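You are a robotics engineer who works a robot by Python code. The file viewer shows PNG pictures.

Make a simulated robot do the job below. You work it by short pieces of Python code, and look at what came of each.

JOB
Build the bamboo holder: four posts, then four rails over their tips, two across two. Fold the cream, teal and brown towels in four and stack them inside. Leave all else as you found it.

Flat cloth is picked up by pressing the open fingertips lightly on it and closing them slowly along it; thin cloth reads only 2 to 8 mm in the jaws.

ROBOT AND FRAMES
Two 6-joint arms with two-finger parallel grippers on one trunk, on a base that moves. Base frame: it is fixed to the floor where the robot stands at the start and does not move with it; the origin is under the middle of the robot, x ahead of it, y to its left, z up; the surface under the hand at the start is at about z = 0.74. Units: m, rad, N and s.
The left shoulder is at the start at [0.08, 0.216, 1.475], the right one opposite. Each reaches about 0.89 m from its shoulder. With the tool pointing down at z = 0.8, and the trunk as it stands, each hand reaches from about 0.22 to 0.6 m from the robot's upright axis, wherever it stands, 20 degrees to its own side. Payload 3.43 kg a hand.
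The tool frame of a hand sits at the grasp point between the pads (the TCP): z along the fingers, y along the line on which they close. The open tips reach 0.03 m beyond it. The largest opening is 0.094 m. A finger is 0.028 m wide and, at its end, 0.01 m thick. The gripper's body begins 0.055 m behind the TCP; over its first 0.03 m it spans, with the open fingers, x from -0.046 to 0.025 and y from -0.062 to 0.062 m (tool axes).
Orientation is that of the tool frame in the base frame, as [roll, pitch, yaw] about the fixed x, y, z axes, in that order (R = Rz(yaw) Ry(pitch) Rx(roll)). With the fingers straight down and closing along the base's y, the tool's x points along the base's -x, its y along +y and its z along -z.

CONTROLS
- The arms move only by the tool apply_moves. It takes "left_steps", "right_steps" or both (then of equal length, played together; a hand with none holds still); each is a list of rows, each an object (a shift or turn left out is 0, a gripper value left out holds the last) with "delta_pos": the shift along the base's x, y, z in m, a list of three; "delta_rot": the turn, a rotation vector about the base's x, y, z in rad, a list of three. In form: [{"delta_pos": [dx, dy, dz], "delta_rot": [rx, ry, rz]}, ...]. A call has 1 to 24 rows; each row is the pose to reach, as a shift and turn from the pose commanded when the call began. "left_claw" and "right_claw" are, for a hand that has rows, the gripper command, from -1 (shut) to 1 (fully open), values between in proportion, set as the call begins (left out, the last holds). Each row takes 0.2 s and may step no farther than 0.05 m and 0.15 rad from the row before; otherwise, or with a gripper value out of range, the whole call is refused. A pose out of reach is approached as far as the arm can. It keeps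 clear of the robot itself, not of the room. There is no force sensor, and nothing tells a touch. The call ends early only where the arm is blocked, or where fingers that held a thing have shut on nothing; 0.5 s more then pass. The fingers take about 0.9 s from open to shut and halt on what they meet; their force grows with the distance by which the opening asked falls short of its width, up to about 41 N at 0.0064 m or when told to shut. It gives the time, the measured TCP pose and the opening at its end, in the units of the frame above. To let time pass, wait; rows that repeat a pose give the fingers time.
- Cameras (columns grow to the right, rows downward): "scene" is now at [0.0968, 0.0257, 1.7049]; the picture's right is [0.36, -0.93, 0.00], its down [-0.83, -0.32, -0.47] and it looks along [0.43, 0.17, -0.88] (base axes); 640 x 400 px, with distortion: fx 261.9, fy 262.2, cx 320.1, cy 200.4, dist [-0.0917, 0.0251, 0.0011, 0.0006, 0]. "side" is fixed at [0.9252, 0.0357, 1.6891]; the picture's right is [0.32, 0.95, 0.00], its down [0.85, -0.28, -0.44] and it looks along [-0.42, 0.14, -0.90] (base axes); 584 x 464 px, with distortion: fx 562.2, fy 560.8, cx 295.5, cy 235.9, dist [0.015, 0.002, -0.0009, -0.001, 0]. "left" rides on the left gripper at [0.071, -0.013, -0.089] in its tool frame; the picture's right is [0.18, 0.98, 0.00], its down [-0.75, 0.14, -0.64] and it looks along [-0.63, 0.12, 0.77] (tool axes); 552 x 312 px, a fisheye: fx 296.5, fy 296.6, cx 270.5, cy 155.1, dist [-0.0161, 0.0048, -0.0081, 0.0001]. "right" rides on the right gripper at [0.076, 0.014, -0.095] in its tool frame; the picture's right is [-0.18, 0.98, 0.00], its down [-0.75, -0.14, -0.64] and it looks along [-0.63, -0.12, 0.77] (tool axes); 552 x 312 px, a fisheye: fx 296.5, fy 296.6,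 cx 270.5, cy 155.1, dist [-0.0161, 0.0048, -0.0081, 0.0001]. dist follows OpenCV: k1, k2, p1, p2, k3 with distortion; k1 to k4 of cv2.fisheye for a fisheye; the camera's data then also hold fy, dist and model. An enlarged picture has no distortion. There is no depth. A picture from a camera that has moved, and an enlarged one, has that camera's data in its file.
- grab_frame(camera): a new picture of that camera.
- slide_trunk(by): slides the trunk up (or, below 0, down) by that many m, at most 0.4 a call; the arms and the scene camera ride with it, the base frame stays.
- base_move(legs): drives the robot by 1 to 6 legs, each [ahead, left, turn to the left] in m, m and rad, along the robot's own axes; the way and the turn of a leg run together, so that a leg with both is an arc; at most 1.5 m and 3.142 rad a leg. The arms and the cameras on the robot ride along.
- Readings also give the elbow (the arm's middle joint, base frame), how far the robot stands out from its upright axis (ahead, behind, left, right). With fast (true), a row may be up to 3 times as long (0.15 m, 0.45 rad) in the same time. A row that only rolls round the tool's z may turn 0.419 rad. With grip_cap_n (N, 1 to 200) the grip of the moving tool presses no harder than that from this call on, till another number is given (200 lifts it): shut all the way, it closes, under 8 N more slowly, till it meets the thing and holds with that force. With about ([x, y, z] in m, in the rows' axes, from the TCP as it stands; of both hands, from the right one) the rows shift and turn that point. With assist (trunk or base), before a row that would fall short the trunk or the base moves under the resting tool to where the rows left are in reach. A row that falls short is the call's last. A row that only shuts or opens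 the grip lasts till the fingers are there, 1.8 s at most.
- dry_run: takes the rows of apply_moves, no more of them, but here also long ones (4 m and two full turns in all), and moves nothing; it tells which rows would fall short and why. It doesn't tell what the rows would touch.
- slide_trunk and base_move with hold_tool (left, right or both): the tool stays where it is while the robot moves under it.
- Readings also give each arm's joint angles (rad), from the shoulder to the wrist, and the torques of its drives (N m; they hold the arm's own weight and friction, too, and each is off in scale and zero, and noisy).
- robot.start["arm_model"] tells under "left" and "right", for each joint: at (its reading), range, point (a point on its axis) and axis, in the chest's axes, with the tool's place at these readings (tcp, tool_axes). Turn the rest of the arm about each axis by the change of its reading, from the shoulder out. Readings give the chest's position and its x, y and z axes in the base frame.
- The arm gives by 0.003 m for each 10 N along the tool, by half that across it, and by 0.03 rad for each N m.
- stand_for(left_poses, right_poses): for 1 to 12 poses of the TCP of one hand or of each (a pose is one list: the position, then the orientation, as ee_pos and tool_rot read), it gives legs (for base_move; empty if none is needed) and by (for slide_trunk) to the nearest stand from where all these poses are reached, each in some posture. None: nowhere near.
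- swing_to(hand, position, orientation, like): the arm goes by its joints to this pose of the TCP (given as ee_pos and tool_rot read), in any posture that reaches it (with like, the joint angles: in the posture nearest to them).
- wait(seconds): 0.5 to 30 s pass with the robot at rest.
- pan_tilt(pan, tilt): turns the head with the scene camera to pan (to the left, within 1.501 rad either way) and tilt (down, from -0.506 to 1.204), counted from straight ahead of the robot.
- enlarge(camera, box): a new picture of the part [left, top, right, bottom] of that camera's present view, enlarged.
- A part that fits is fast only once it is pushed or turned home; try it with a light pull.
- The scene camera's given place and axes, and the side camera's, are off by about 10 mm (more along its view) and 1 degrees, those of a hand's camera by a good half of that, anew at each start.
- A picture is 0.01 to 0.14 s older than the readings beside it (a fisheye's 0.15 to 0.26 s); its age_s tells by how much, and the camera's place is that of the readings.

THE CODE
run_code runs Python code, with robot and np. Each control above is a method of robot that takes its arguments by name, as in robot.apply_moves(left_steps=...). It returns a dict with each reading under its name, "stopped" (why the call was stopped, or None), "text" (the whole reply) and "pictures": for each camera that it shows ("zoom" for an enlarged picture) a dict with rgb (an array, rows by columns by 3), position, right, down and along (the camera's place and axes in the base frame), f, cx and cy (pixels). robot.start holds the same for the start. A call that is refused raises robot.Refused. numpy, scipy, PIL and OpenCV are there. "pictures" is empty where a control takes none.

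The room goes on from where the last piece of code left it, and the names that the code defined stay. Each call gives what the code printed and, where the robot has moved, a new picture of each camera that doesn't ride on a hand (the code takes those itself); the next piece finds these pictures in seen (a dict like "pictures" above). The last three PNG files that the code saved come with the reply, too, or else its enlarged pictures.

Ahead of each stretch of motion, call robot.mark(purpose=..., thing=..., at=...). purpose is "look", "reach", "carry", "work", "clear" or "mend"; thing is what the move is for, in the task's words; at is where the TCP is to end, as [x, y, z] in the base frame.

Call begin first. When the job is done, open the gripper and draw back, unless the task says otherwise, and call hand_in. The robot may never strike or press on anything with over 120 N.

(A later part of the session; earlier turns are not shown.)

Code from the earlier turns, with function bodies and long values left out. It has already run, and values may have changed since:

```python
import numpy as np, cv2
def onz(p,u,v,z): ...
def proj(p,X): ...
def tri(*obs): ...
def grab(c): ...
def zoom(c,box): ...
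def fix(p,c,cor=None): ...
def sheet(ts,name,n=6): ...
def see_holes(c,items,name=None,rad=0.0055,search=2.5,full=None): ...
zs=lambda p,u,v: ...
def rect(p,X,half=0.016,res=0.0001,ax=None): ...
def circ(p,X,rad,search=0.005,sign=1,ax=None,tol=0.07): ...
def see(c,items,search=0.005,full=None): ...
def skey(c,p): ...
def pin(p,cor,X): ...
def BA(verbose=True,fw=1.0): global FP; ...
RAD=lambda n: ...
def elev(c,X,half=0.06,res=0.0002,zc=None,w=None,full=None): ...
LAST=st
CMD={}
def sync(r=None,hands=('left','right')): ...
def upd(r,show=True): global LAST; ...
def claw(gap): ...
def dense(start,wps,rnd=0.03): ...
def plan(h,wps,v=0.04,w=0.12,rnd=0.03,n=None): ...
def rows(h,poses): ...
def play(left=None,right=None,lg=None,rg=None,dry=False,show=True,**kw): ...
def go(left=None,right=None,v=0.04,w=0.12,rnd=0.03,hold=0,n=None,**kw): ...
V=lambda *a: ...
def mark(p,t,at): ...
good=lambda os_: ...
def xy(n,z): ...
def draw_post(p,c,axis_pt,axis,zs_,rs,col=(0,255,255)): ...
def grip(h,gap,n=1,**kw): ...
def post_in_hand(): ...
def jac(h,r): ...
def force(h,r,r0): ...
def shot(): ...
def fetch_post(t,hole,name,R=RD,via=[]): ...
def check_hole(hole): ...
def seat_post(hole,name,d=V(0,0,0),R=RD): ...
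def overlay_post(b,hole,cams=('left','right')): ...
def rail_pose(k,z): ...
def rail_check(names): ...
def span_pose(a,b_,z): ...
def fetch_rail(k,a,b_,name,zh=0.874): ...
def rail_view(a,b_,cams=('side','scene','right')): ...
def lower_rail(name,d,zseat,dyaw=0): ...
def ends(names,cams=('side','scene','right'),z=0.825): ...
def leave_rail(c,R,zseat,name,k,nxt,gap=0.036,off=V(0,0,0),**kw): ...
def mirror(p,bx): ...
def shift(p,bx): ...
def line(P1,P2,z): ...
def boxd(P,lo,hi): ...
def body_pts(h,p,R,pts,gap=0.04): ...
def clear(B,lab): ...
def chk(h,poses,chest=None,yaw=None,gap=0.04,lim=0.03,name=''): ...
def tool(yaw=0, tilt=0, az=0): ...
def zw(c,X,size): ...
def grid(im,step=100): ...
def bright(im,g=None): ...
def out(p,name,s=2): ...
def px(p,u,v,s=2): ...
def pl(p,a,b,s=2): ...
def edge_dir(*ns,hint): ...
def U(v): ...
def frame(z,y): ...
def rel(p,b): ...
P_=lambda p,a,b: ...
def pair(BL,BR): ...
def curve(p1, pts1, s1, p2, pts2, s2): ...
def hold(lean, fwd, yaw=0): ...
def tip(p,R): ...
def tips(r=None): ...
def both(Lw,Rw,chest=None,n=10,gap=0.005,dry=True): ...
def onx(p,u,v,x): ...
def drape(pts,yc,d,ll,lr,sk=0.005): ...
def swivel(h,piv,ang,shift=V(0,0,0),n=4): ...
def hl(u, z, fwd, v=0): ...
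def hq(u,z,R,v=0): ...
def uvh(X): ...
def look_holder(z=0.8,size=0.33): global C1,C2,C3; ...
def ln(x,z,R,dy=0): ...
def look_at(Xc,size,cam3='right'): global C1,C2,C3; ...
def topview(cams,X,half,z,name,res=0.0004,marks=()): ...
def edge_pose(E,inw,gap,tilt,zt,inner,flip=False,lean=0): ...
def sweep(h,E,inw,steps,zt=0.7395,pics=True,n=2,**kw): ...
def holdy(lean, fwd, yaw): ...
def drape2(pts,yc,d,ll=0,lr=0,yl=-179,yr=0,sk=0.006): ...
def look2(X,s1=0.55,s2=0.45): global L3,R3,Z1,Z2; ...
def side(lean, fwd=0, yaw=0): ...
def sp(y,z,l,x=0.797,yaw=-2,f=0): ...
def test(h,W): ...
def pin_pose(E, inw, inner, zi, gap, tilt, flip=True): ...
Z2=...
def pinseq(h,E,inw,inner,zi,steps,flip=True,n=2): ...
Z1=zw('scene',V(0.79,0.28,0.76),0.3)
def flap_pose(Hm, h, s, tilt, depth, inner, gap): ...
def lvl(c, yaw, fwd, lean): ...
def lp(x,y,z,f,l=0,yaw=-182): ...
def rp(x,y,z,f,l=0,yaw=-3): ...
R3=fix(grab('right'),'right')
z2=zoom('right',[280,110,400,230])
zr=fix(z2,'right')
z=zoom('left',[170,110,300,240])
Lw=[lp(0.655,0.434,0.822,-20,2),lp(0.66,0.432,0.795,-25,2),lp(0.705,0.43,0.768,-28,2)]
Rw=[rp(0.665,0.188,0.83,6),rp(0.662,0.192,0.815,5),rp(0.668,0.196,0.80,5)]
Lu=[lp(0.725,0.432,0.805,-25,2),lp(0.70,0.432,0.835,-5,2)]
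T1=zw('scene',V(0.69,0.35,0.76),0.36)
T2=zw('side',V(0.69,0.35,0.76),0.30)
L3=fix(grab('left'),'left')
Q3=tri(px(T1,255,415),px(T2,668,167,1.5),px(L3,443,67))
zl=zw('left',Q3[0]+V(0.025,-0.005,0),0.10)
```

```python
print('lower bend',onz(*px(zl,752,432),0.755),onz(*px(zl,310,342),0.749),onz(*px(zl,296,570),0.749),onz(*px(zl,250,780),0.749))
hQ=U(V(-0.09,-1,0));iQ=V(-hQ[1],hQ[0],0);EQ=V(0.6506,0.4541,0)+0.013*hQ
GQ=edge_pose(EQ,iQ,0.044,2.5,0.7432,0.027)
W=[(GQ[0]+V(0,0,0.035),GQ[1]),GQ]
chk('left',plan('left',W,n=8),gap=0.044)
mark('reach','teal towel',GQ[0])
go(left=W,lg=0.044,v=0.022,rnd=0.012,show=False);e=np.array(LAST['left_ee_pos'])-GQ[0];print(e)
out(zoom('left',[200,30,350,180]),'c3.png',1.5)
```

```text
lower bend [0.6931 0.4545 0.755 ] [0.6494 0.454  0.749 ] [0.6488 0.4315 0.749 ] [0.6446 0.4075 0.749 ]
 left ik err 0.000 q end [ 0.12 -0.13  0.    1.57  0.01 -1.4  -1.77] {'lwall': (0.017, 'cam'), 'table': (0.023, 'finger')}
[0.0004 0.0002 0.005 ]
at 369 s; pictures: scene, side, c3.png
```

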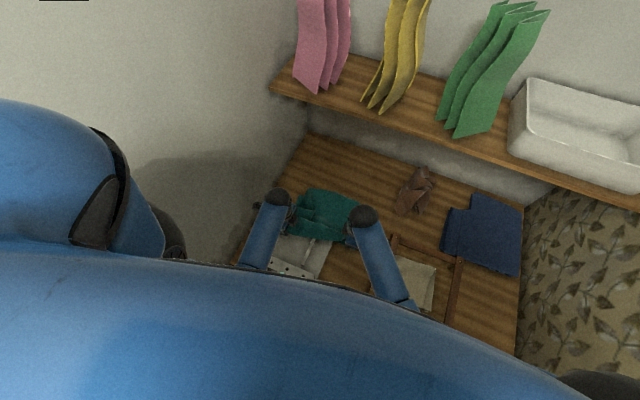

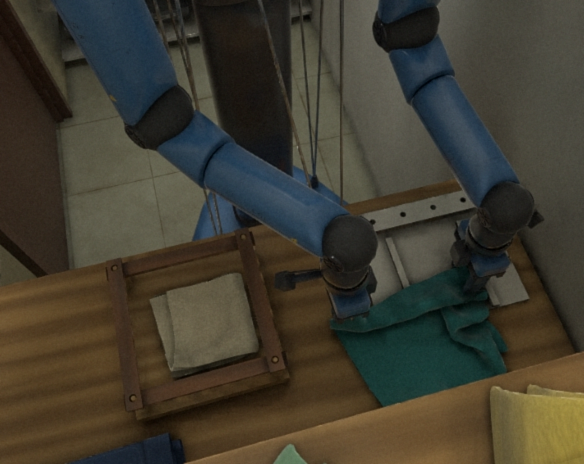

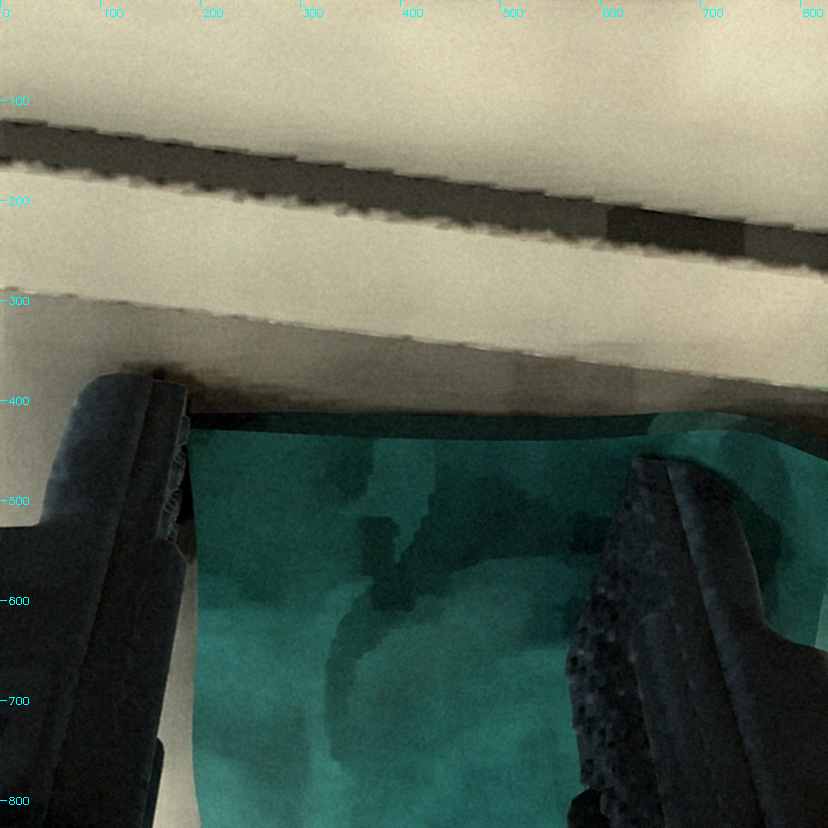

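```python
pinseq('left',EQ,iQ,0.027,0.7485,[(0.040,1),(0.035,-14),(0.022,-10)],flip=False,n=2)
```

```text
0.04 0.0383 [0.0003 0.0004 0.0023]
0.035 0.0354 [0.0005 0.0004 0.0045]
0.022 0.0217 [-0.0002  0.0004  0.0036]
at 373 s; pictures: scene, side, c3.png
```

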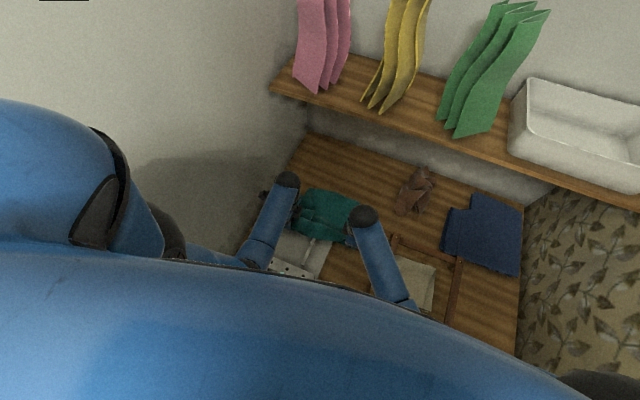

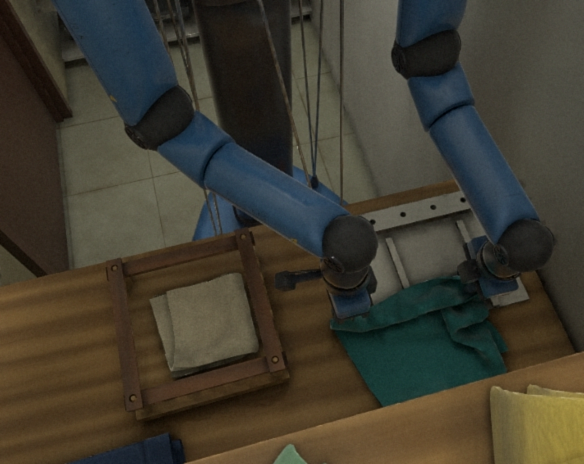

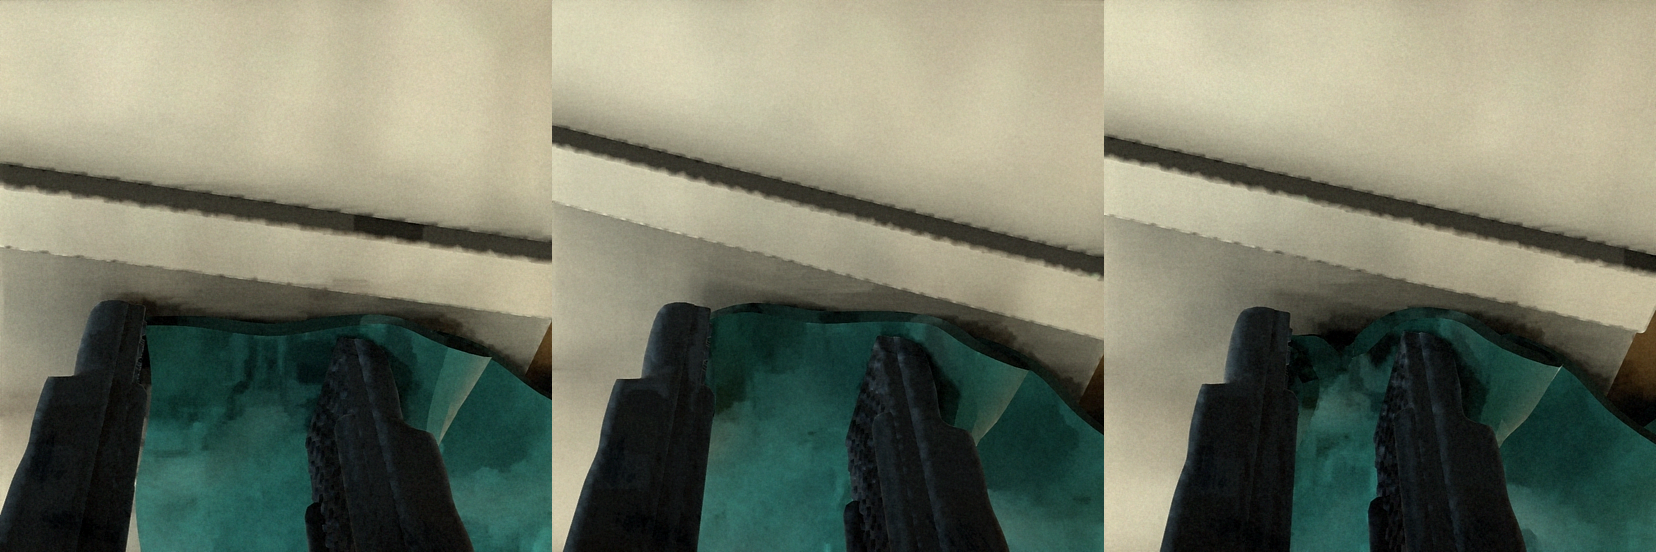

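```python
pinseq('left',EQ,iQ,0.027,0.750,[(0,0)],flip=False,n=2)
print(tips())
La,Ra=drape2([(0.70,0.90,12)],0.318,0.255,ll=0,lr=0,yl=-182,yr=-3)
Lb,Rb=drape2([(0.715,1.055,27)],0.314,0.262,ll=2,lr=0,yl=-180,yr=-3)
Lw=[(La[0][0]-V(0,0,0.03),La[0][1]),(Lb[0][0]-V(0,0,0.028),Lb[0][1])];Rw=Ra+Rb
PL=plan('left',Lw,n=12);PR=plan('right',Rw,n=12)
print([round(float(np.linalg.norm(a[0]+0.03*a[1][:,2]-b[0]-0.03*b[1][:,2])),3) for a,b in zip(PL,PR)])
ok=both(Lw,Rw)
```

```text
0 0.0058 [0.0001 0.0005 0.0023]
{'left': array([0.6706, 0.4397, 0.7523]), 'right': array([0.6681, 0.196 , 0.8011])}
[0.249, 0.252, 0.254, 0.256, 0.258, 0.259, 0.26, 0.261, 0.262, 0.263, 0.263, 0.264]
 left ik err 0.000 q end [ 0.11 -0.09  0.    2.37  0.01 -1.81 -1.66] {'lwall': (0.013, 'cam')}
 right ik err 0.000 q end [-0.68  0.12  0.    2.24 -0.31 -1.96 -1.02] {}
  arms apart 0.141 at 0
every row is in reach
at 374 s; pictures: scene, side, c3.png
```

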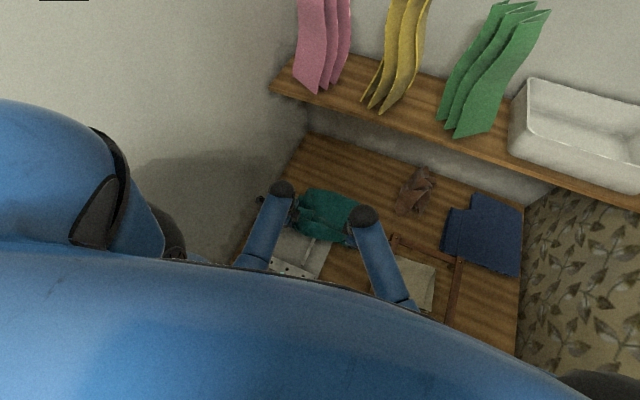

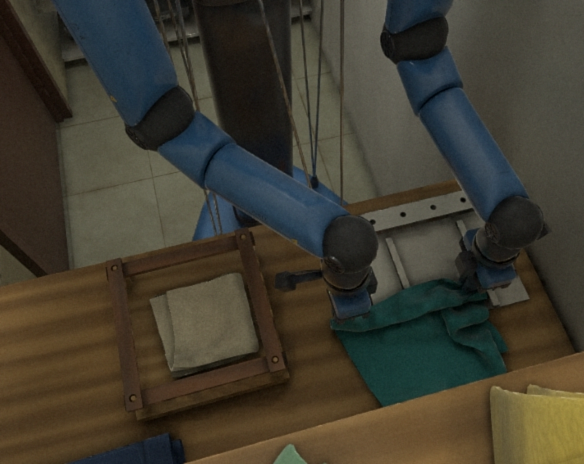

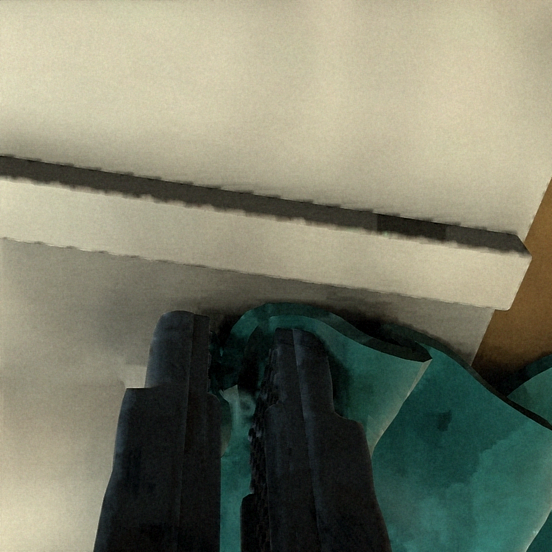

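```python
Lb,Rb=drape2([(0.715,1.055,27)],0.314,0.258,ll=2,lr=0,yl=-180,yr=-3)
Lw=[(La[0][0]-V(0,0,0.03),La[0][1]),(Lb[0][0]-V(0,0,0.028),Lb[0][1])];Rw=Ra+Rb
mark('work','teal towel',Lw[-1][0])
go(left=Lw,right=Rw,v=0.028)
look2(V(0.73,0.31,0.90),0.6,0.48)
```

```text
t=376.6 stopped: None
  left [0.7074 0.4423 1.0539] [ 2.672 -0.033  1.588] gap 0.0031
  right [0.6957 0.1855 1.0829] [-2.676  0.024 -1.611] gap 0.0019
{'left': array([0.721 , 0.4434, 1.0272]), 'right': array([0.7092, 0.1856, 1.0561])}
at 378 s; pictures: scene, side, c1.png, c2.png, c3.png
```

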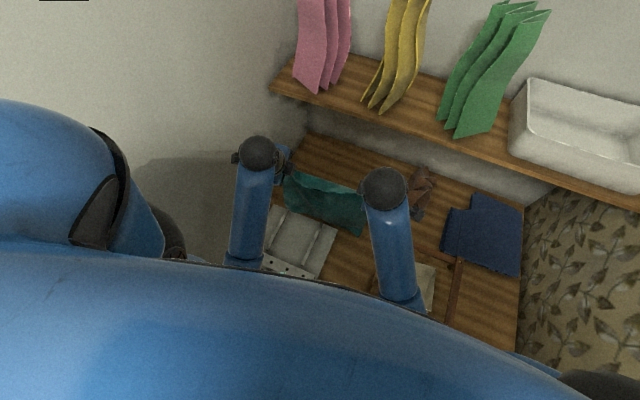

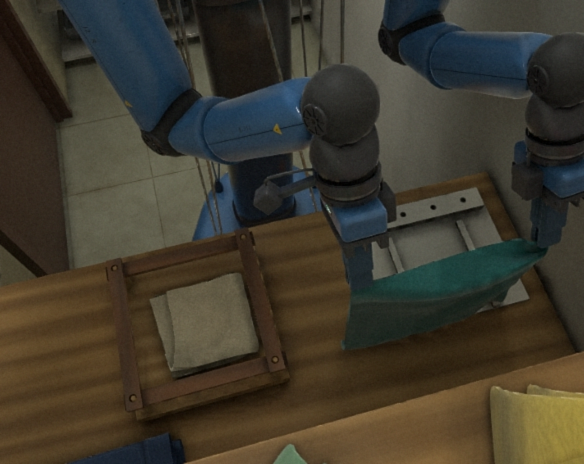

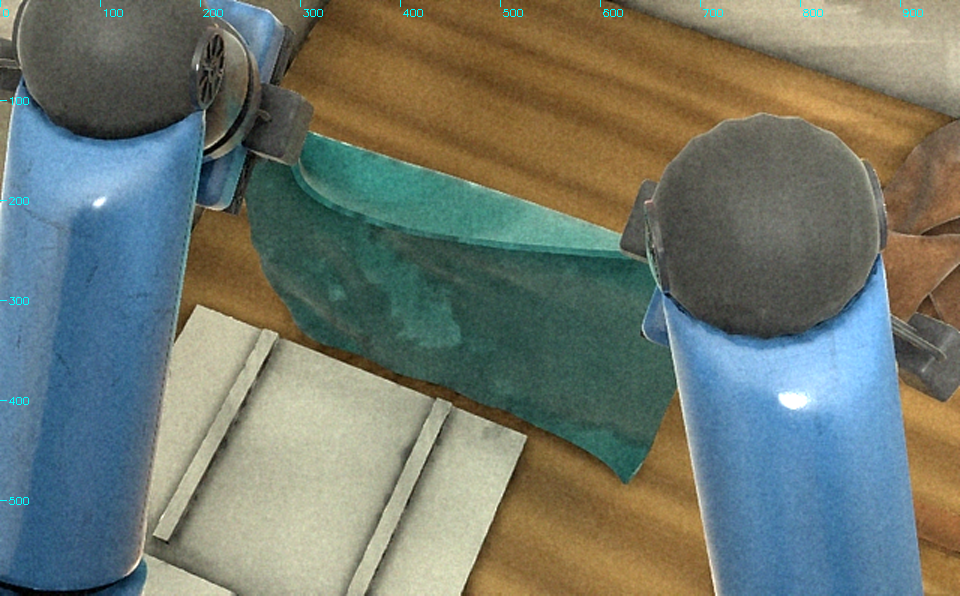

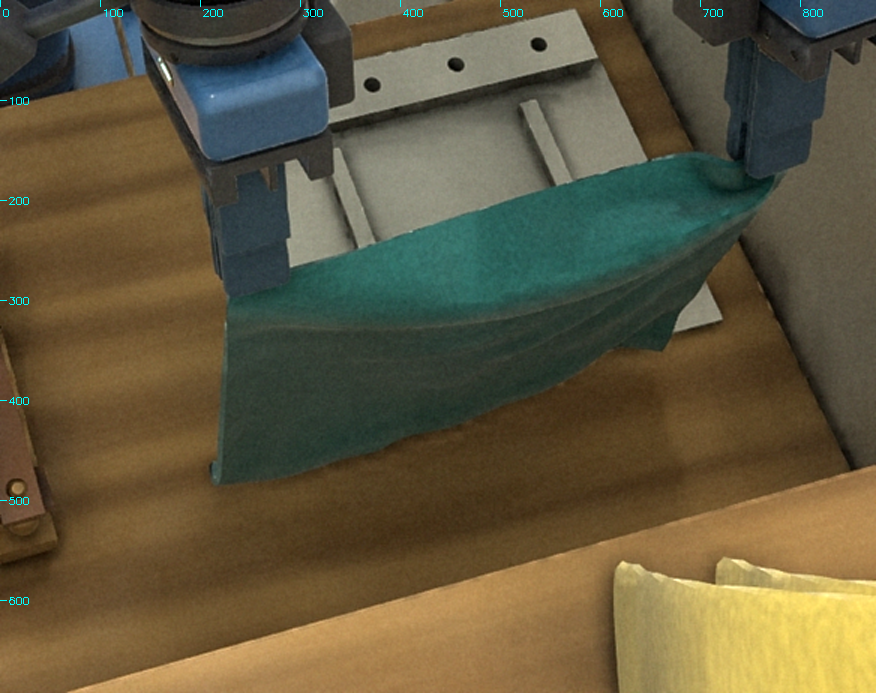

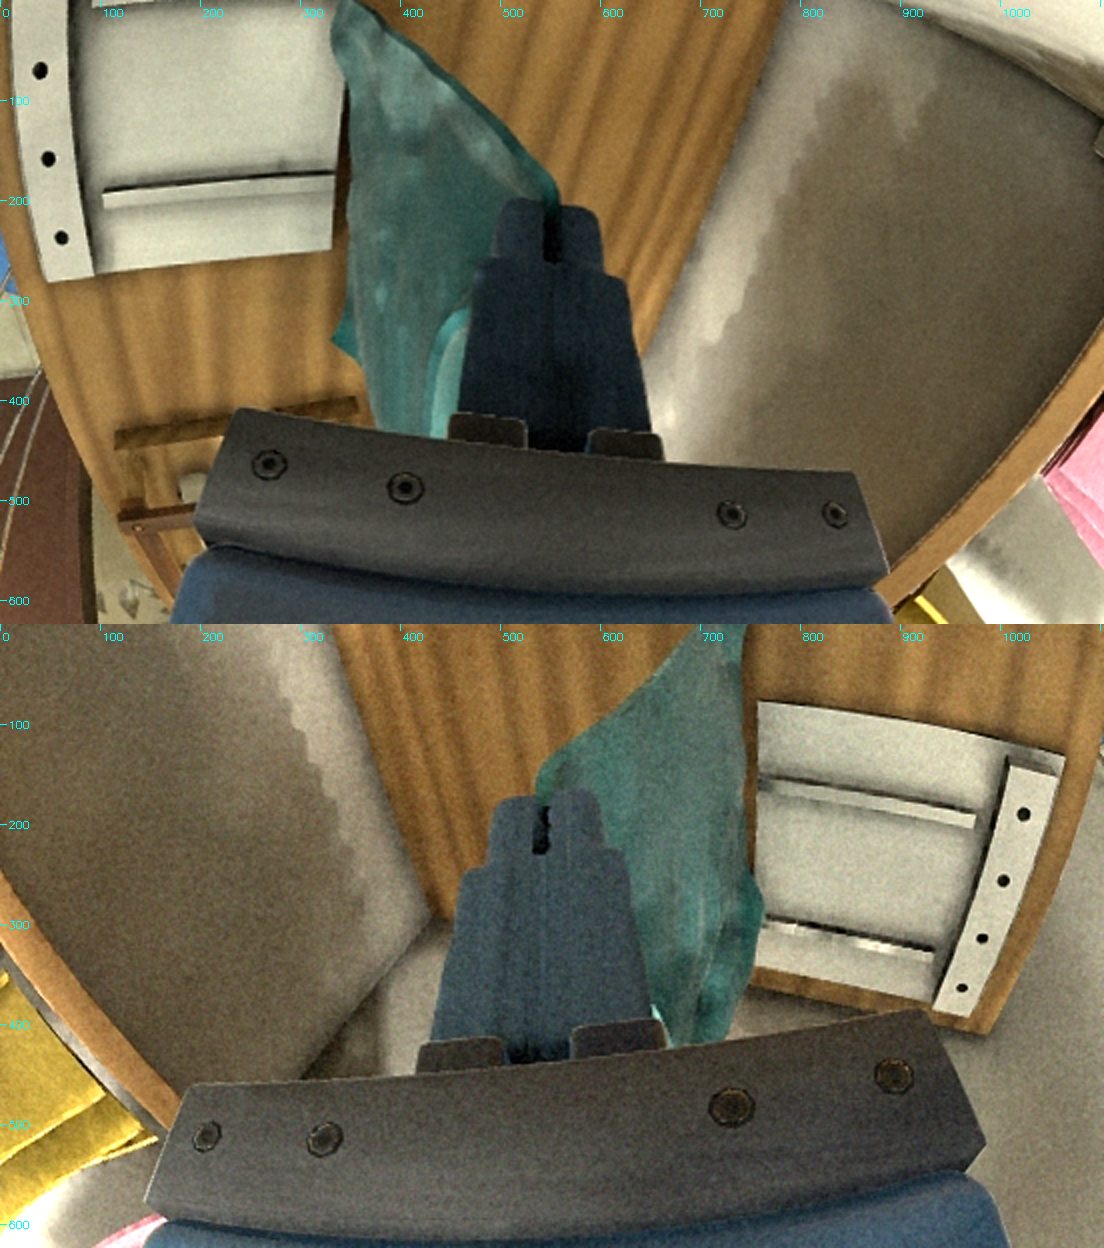

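```python
P=curve(Z1,[(296,170),(320,200),(370,221),(440,239),(520,250),(600,256)],1.5,Z2,[(745,170),(715,155),(690,154),(640,163),(560,183),(470,211),(380,242),(292,267)],1.5)
T=tips();PP=np.vstack([T['left'],P,T['right']]);print(np.linalg.norm(np.diff(PP,axis=0),axis=1).sum())
print('R',tri(px(Z1,626,484,1.5),px(Z2,211,466,1.5)),tri(px(Z1,626,484,1.5),px(L3,331,340)))
print('S',onz(*px(Z2,663,350,1.5),0.75),tri(px(Z2,663,350,1.5),px(L3,352,0)),onz(*px(Z1,300,330,1.5),0.75))
T2=zw('side',V(0.72,0.42,1.02),0.12);out(T2,'c2.png',1.5)
out(zoom('left',[210,60,330,180]),'c3.png',1.5)
```

```text
(296, 170) [0.7105 0.4194 1.0247] [0.0003, 0.0003] [707. 155.]
   (320, 200) [0.7024 0.4025 1.0147] [0.0003, 0.0003] [660. 159.]
   (370, 221) [0.6996 0.3715 1.0141] [0.0002, 0.0002] [598. 173.]
   (440, 239) [0.6997 0.3303 1.0185] [0.0001, 0.0001] [522. 195.]
   (520, 250) [0.7029 0.2862 1.0281] [0.0003, 0.0003] [443. 220.]
   (600, 256) [0.7074 0.2437 1.0397] [0.0002, 0.0002] [365. 246.]
0.27004572237896446
R (array([0.7101, 0.1891, 0.7268]), [0.0038, 0.0038]) (array([0.7011, 0.1857, 0.7596]), [0.0044, 0.0044])
S [0.737  0.4845 0.75  ] (array([0.7283, 0.4699, 0.7646]), [0.0138, 0.0138]) [0.7334 0.45   0.75  ]
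at 380 s; pictures: c2.png, c3.png
```

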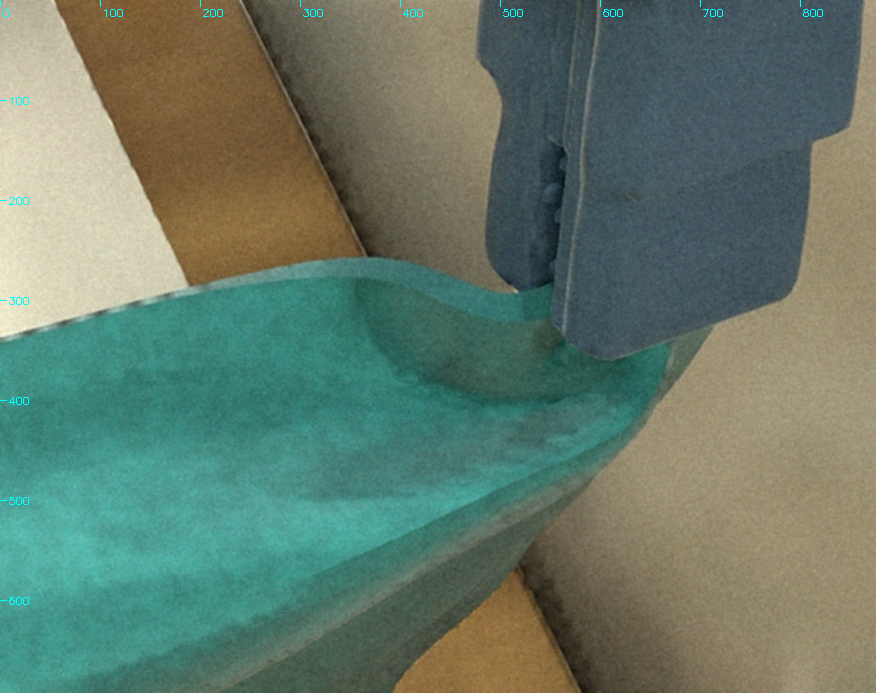

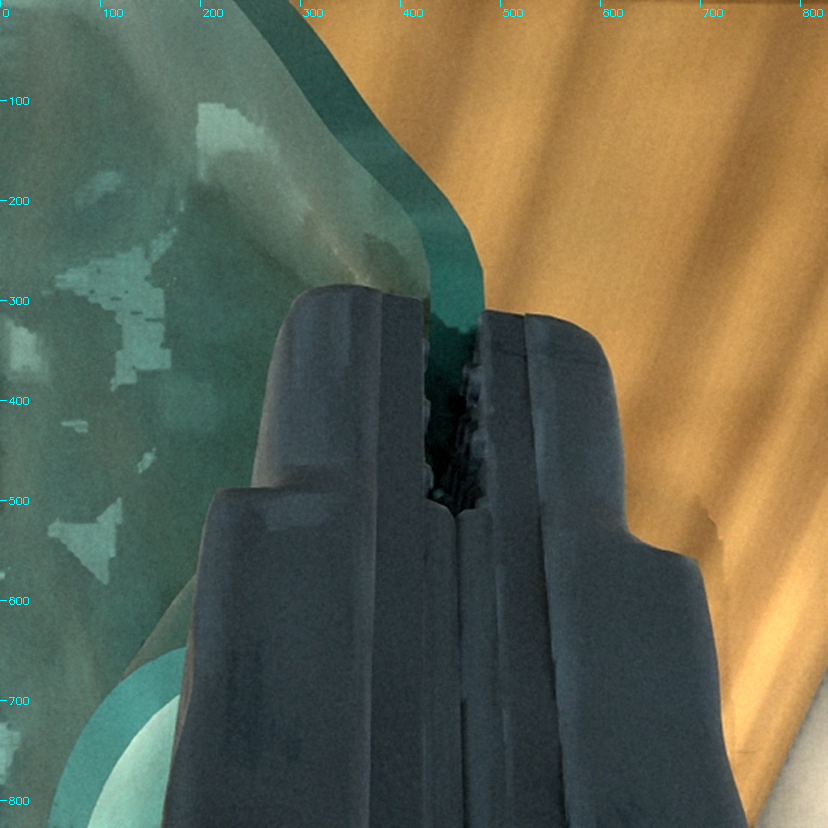

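```python
DS=0.268
Lw,Rw=drape2([(0.713,1.052,27),(0.722,1.035,26),(0.772,1.022,22)],0.314,DS,ll=2,lr=0,yl=-178,yr=-3)
if both(Lw,Rw):
    go(left=Lw,right=Rw,v=0.014,rnd=0.01)
look2(V(0.75,0.31,0.86),0.58,0.48)
```

```text
left ik err 0.000 q end [ 0.1   0.11  0.    2.15 -0.   -1.88 -1.62] {'lwall': (0.013, 'cam')}
 right ik err 0.000 q end [-0.55  0.22  0.    2.   -0.21 -1.89 -1.07] {}
  arms apart 0.151 at 0
every row is in reach
t=381.7 stopped: None
  left [0.7668 0.4475 1.0498] [ 2.759 -0.019  1.611] gap 0.0031
  right [0.7548 0.1807 1.051 ] [-2.758  0.014 -1.616] gap 0.0019
{'left': array([0.778 , 0.4485, 1.022 ]), 'right': array([0.766 , 0.1806, 1.0232])}
at 383 s; pictures: scene, side, c1.png, c2.png, c3.png
```

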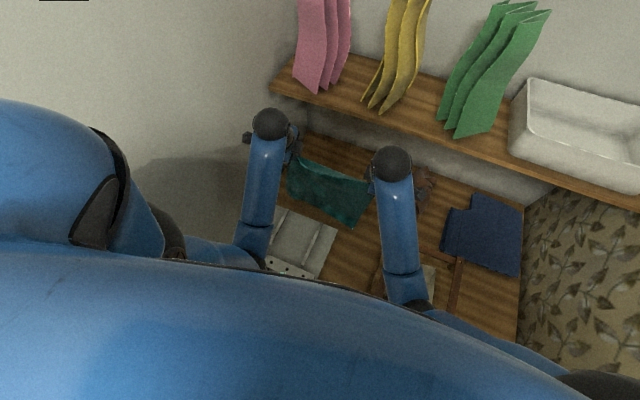

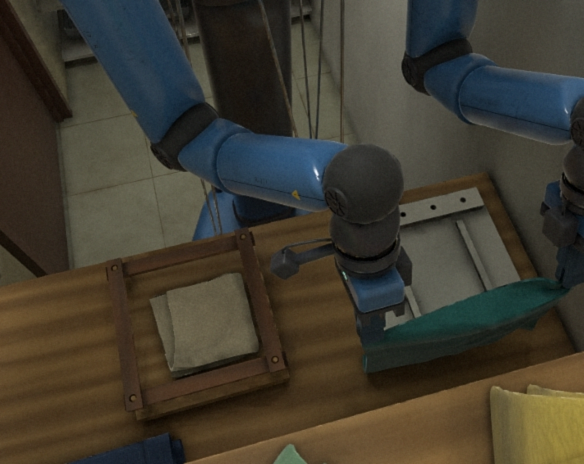

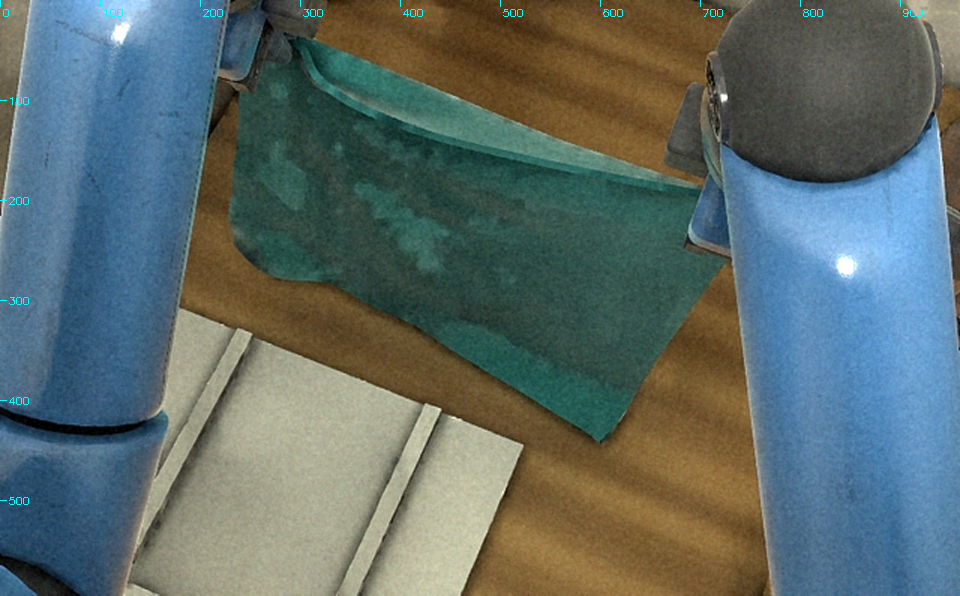

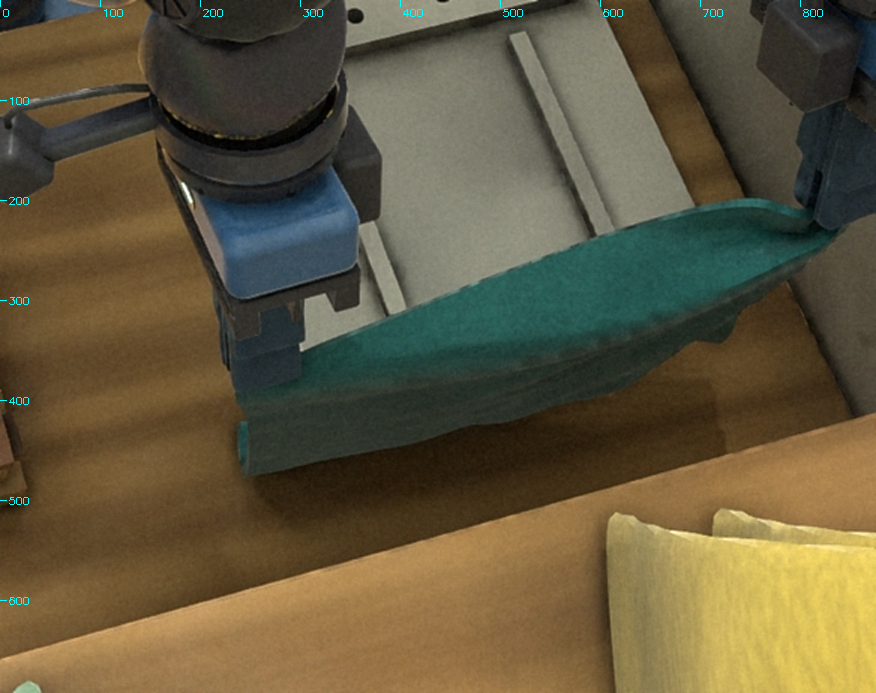

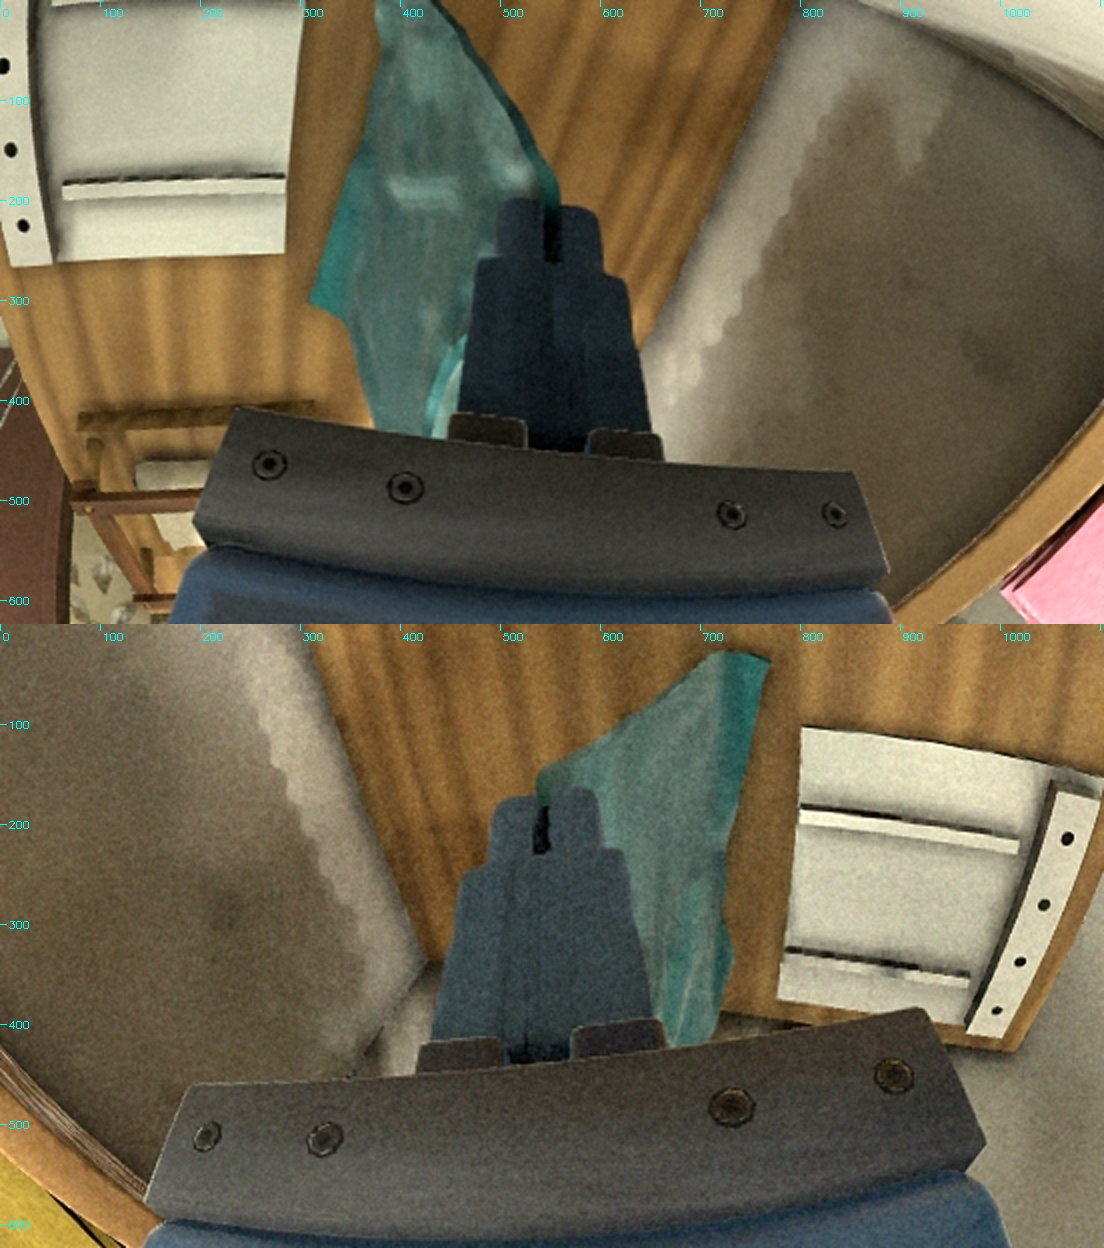

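```python
Rr=tri(px(Z1,602,442,1.5),px(R3,770,37),px(L3,309,303));print('R',Rr,np.linalg.norm(Rr[0]-tips()['right']))
T1=zw('scene',V(0.77,0.46,0.79),0.2);out(T1,'c1.png',1.5)
T2=zw('side',V(0.78,0.48,0.79),0.16);out(T2,'c2.png',1.5)
out(zoom('left',[150,0,290,140]),'c3.png',1.5)
```

```text
R (array([0.7309, 0.215 , 0.7482]), [0.0006, 0.0007, 0.0013]) 0.2793462680557732
at 383 s; pictures: c1.png, c2.png, c3.png
```

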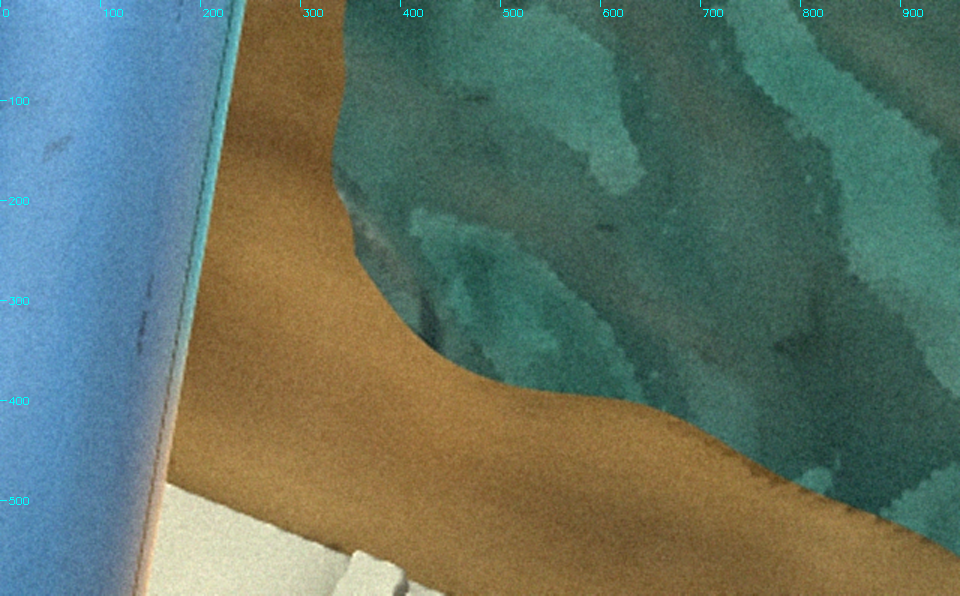

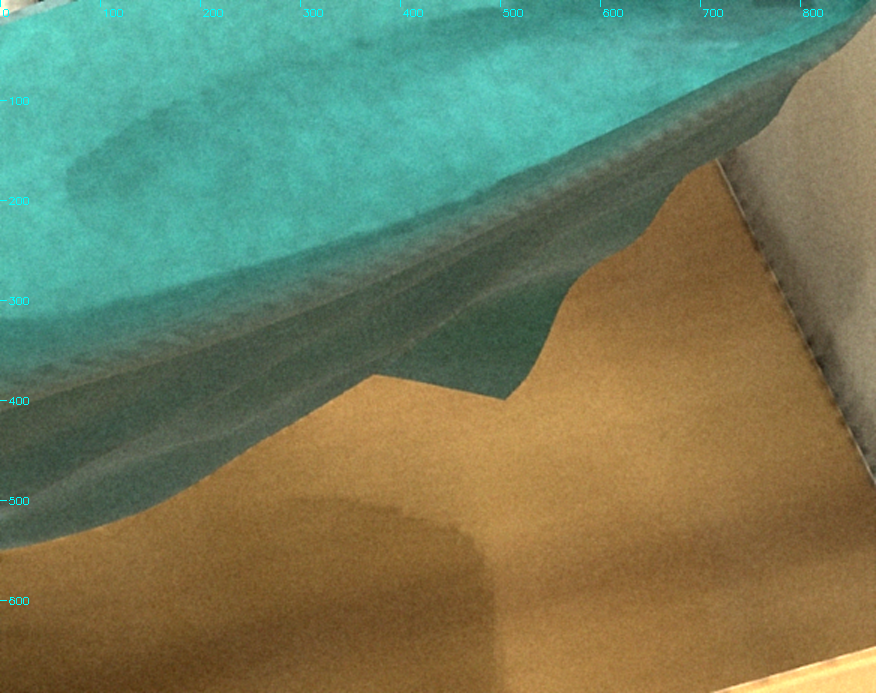

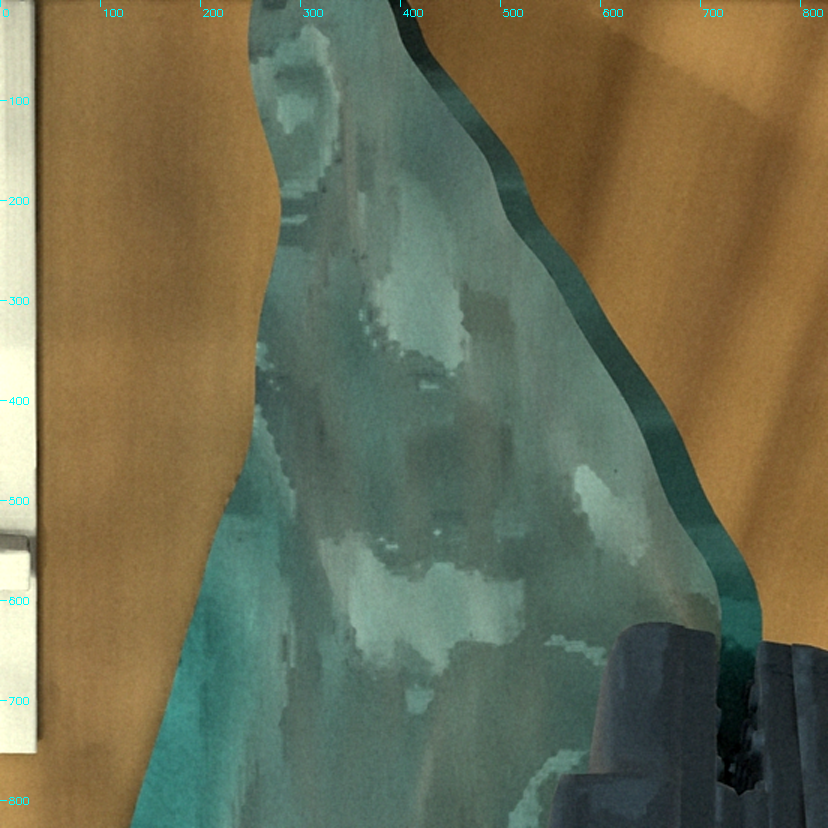

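```python
curve(L3,[(376,10),(381,60),(374,110),(364,155),(340,220),(312,295)],2,Z1,[(232,215),(235,245),(265,275),(300,281),(335,285),(410,325),(500,378),(602,442)],1.5)
for z_ in (0.76,0.78,0.80): print(z_,onz(*px(T2,505,400,1.5),z_),onz(*px(T1,355,255,1.5),z_))
```

```text
(376, 10) [0.7509 0.4773 0.8638] [0.0001, 0.0001] [232. 215.]
   (381, 60) [0.7738 0.424  0.7621] [0.0002, 0.0002] [332. 285.]
   (374, 110) [0.7775 0.3779 0.7346] [0.0001, 0.0001] [396. 318.]
   (364, 155) [0.7771 0.3298 0.7092] [0.0, 0.0] [460. 354.]
   (340, 220) [0.7576 0.2816 0.728 ] [0.0, 0.0] [517. 389.]
   (312, 295) [0.7319 0.2304 0.7571] [0.0, 0.0] [581. 429.]
0.76 [0.7855 0.5002 0.76  ] [0.7868 0.5004 0.76  ]
0.78 [0.7884 0.4903 0.78  ] [0.7772 0.4941 0.78  ]
0.8 [0.7913 0.4804 0.8   ] [0.7677 0.4878 0.8   ]
at 383 s; pictures: none, as the robot has not moved
```

```python
def drape3(pts,yc,d,dl,**kw):
    L,R=drape2(pts,yc,d,**kw);return [(p-V(0,0,dl),R_) for p,R_ in L],R
Lw,Rw=drape3([(0.735,1.06,28),(0.70,1.058,30)],0.312,0.266,0.042,ll=2,lr=0,yl=-176,yr=-3)
if both(Lw,Rw):
    mark('mend','teal towel',Lw[-1][0])
    go(left=Lw,right=Rw,v=0.016,rnd=0.012,hold=1)
look2(V(0.72,0.31,0.88),0.6,0.48)
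```

```text
left ik err 0.000 q end [ 0.12 -0.19  0.    2.41  0.02 -1.69 -1.6 ] {'lwall': (0.013, 'cam')}
 right ik err 0.000 q end [-0.72  0.06  0.    2.3  -0.36 -1.93 -1.01] {}
  arms apart 0.156 at 1
every row is in reach
t=384.8 stopped: None
  left [0.6914 0.4439 1.0417] [2.618 0.002 1.648] gap 0.003
  right [0.6796 0.1793 1.0847] [-2.621  0.019 -1.613] gap 0.0019
{'left': array([0.7064, 0.445 , 1.0157]), 'right': array([0.6945, 0.1792, 1.0587])}
at 387 s; pictures: scene, side, c1.png, c2.png, c3.png
```

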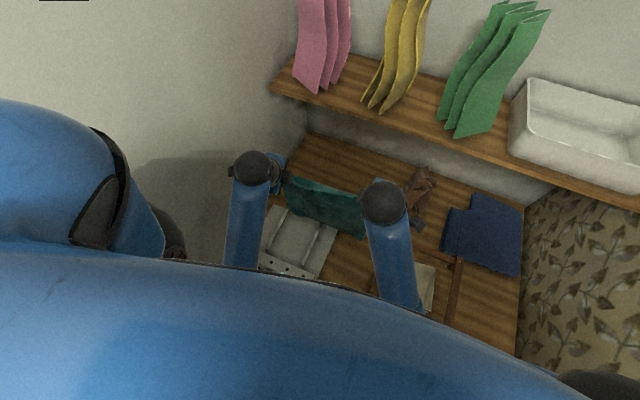

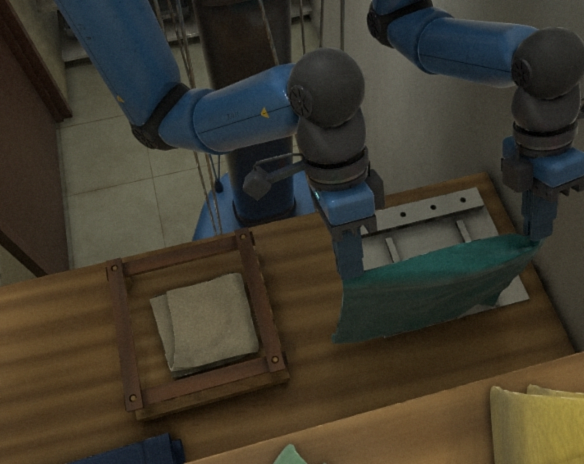

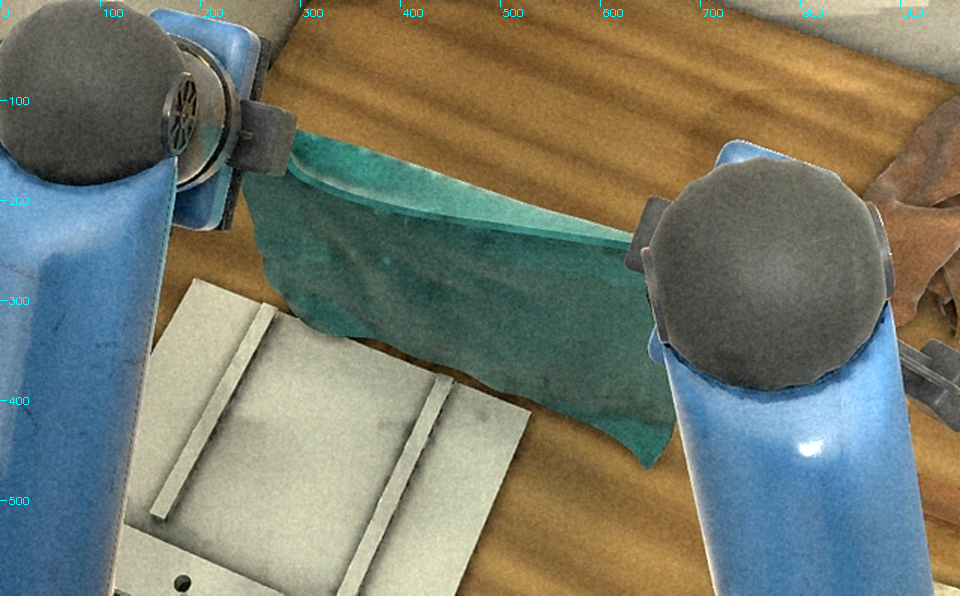

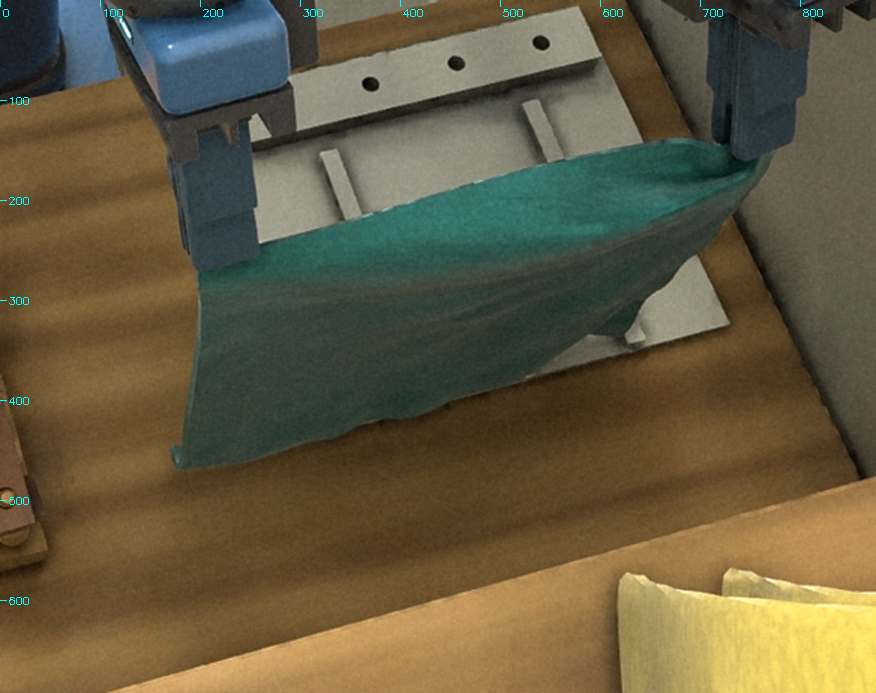

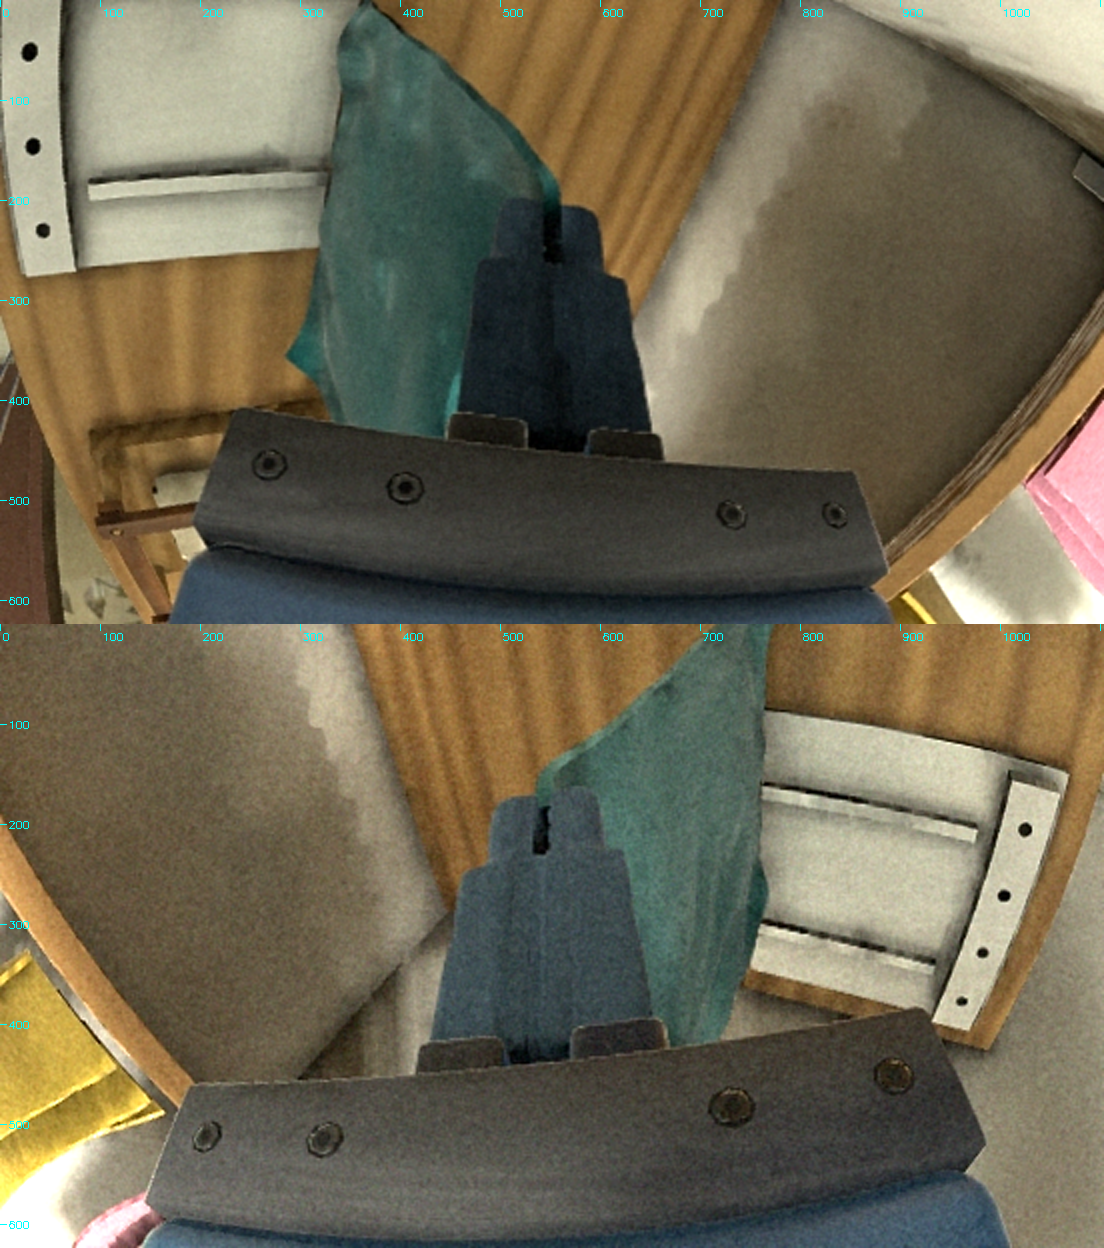

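```python
print('R',tri(px(Z1,648,469,1.5),px(L3,285,356)),'S',tri(px(Z2,620,338,1.5),px(L3,368,2)))
Lw,Rw=drape3([(0.703,1.032,28),(0.775,1.022,22)],0.312,0.266,0.042,ll=2,lr=0,yl=-176,yr=-3)
mark('work','teal towel',Lw[-1][0])
go(left=Lw,right=Rw,v=0.015,rnd=0.012)
look2(V(0.75,0.31,0.86),0.58,0.48)
```

```text
R (array([0.6833, 0.1765, 0.7708]), [0.0069, 0.0069]) S (array([0.7214, 0.4565, 0.7637]), [0.0016, 0.0016])
t=388.8 stopped: None
  left [0.7687 0.4441 1.0083] [ 2.751 -0.003  1.646] gap 0.003
  right [0.7574 0.179  1.0508] [-2.759  0.019 -1.614] gap 0.0019
{'left': array([0.7801, 0.445 , 0.9806]), 'right': array([0.7686, 0.179 , 1.023 ])}
at 390 s; pictures: scene, side, c1.png, c2.png, c3.png
```

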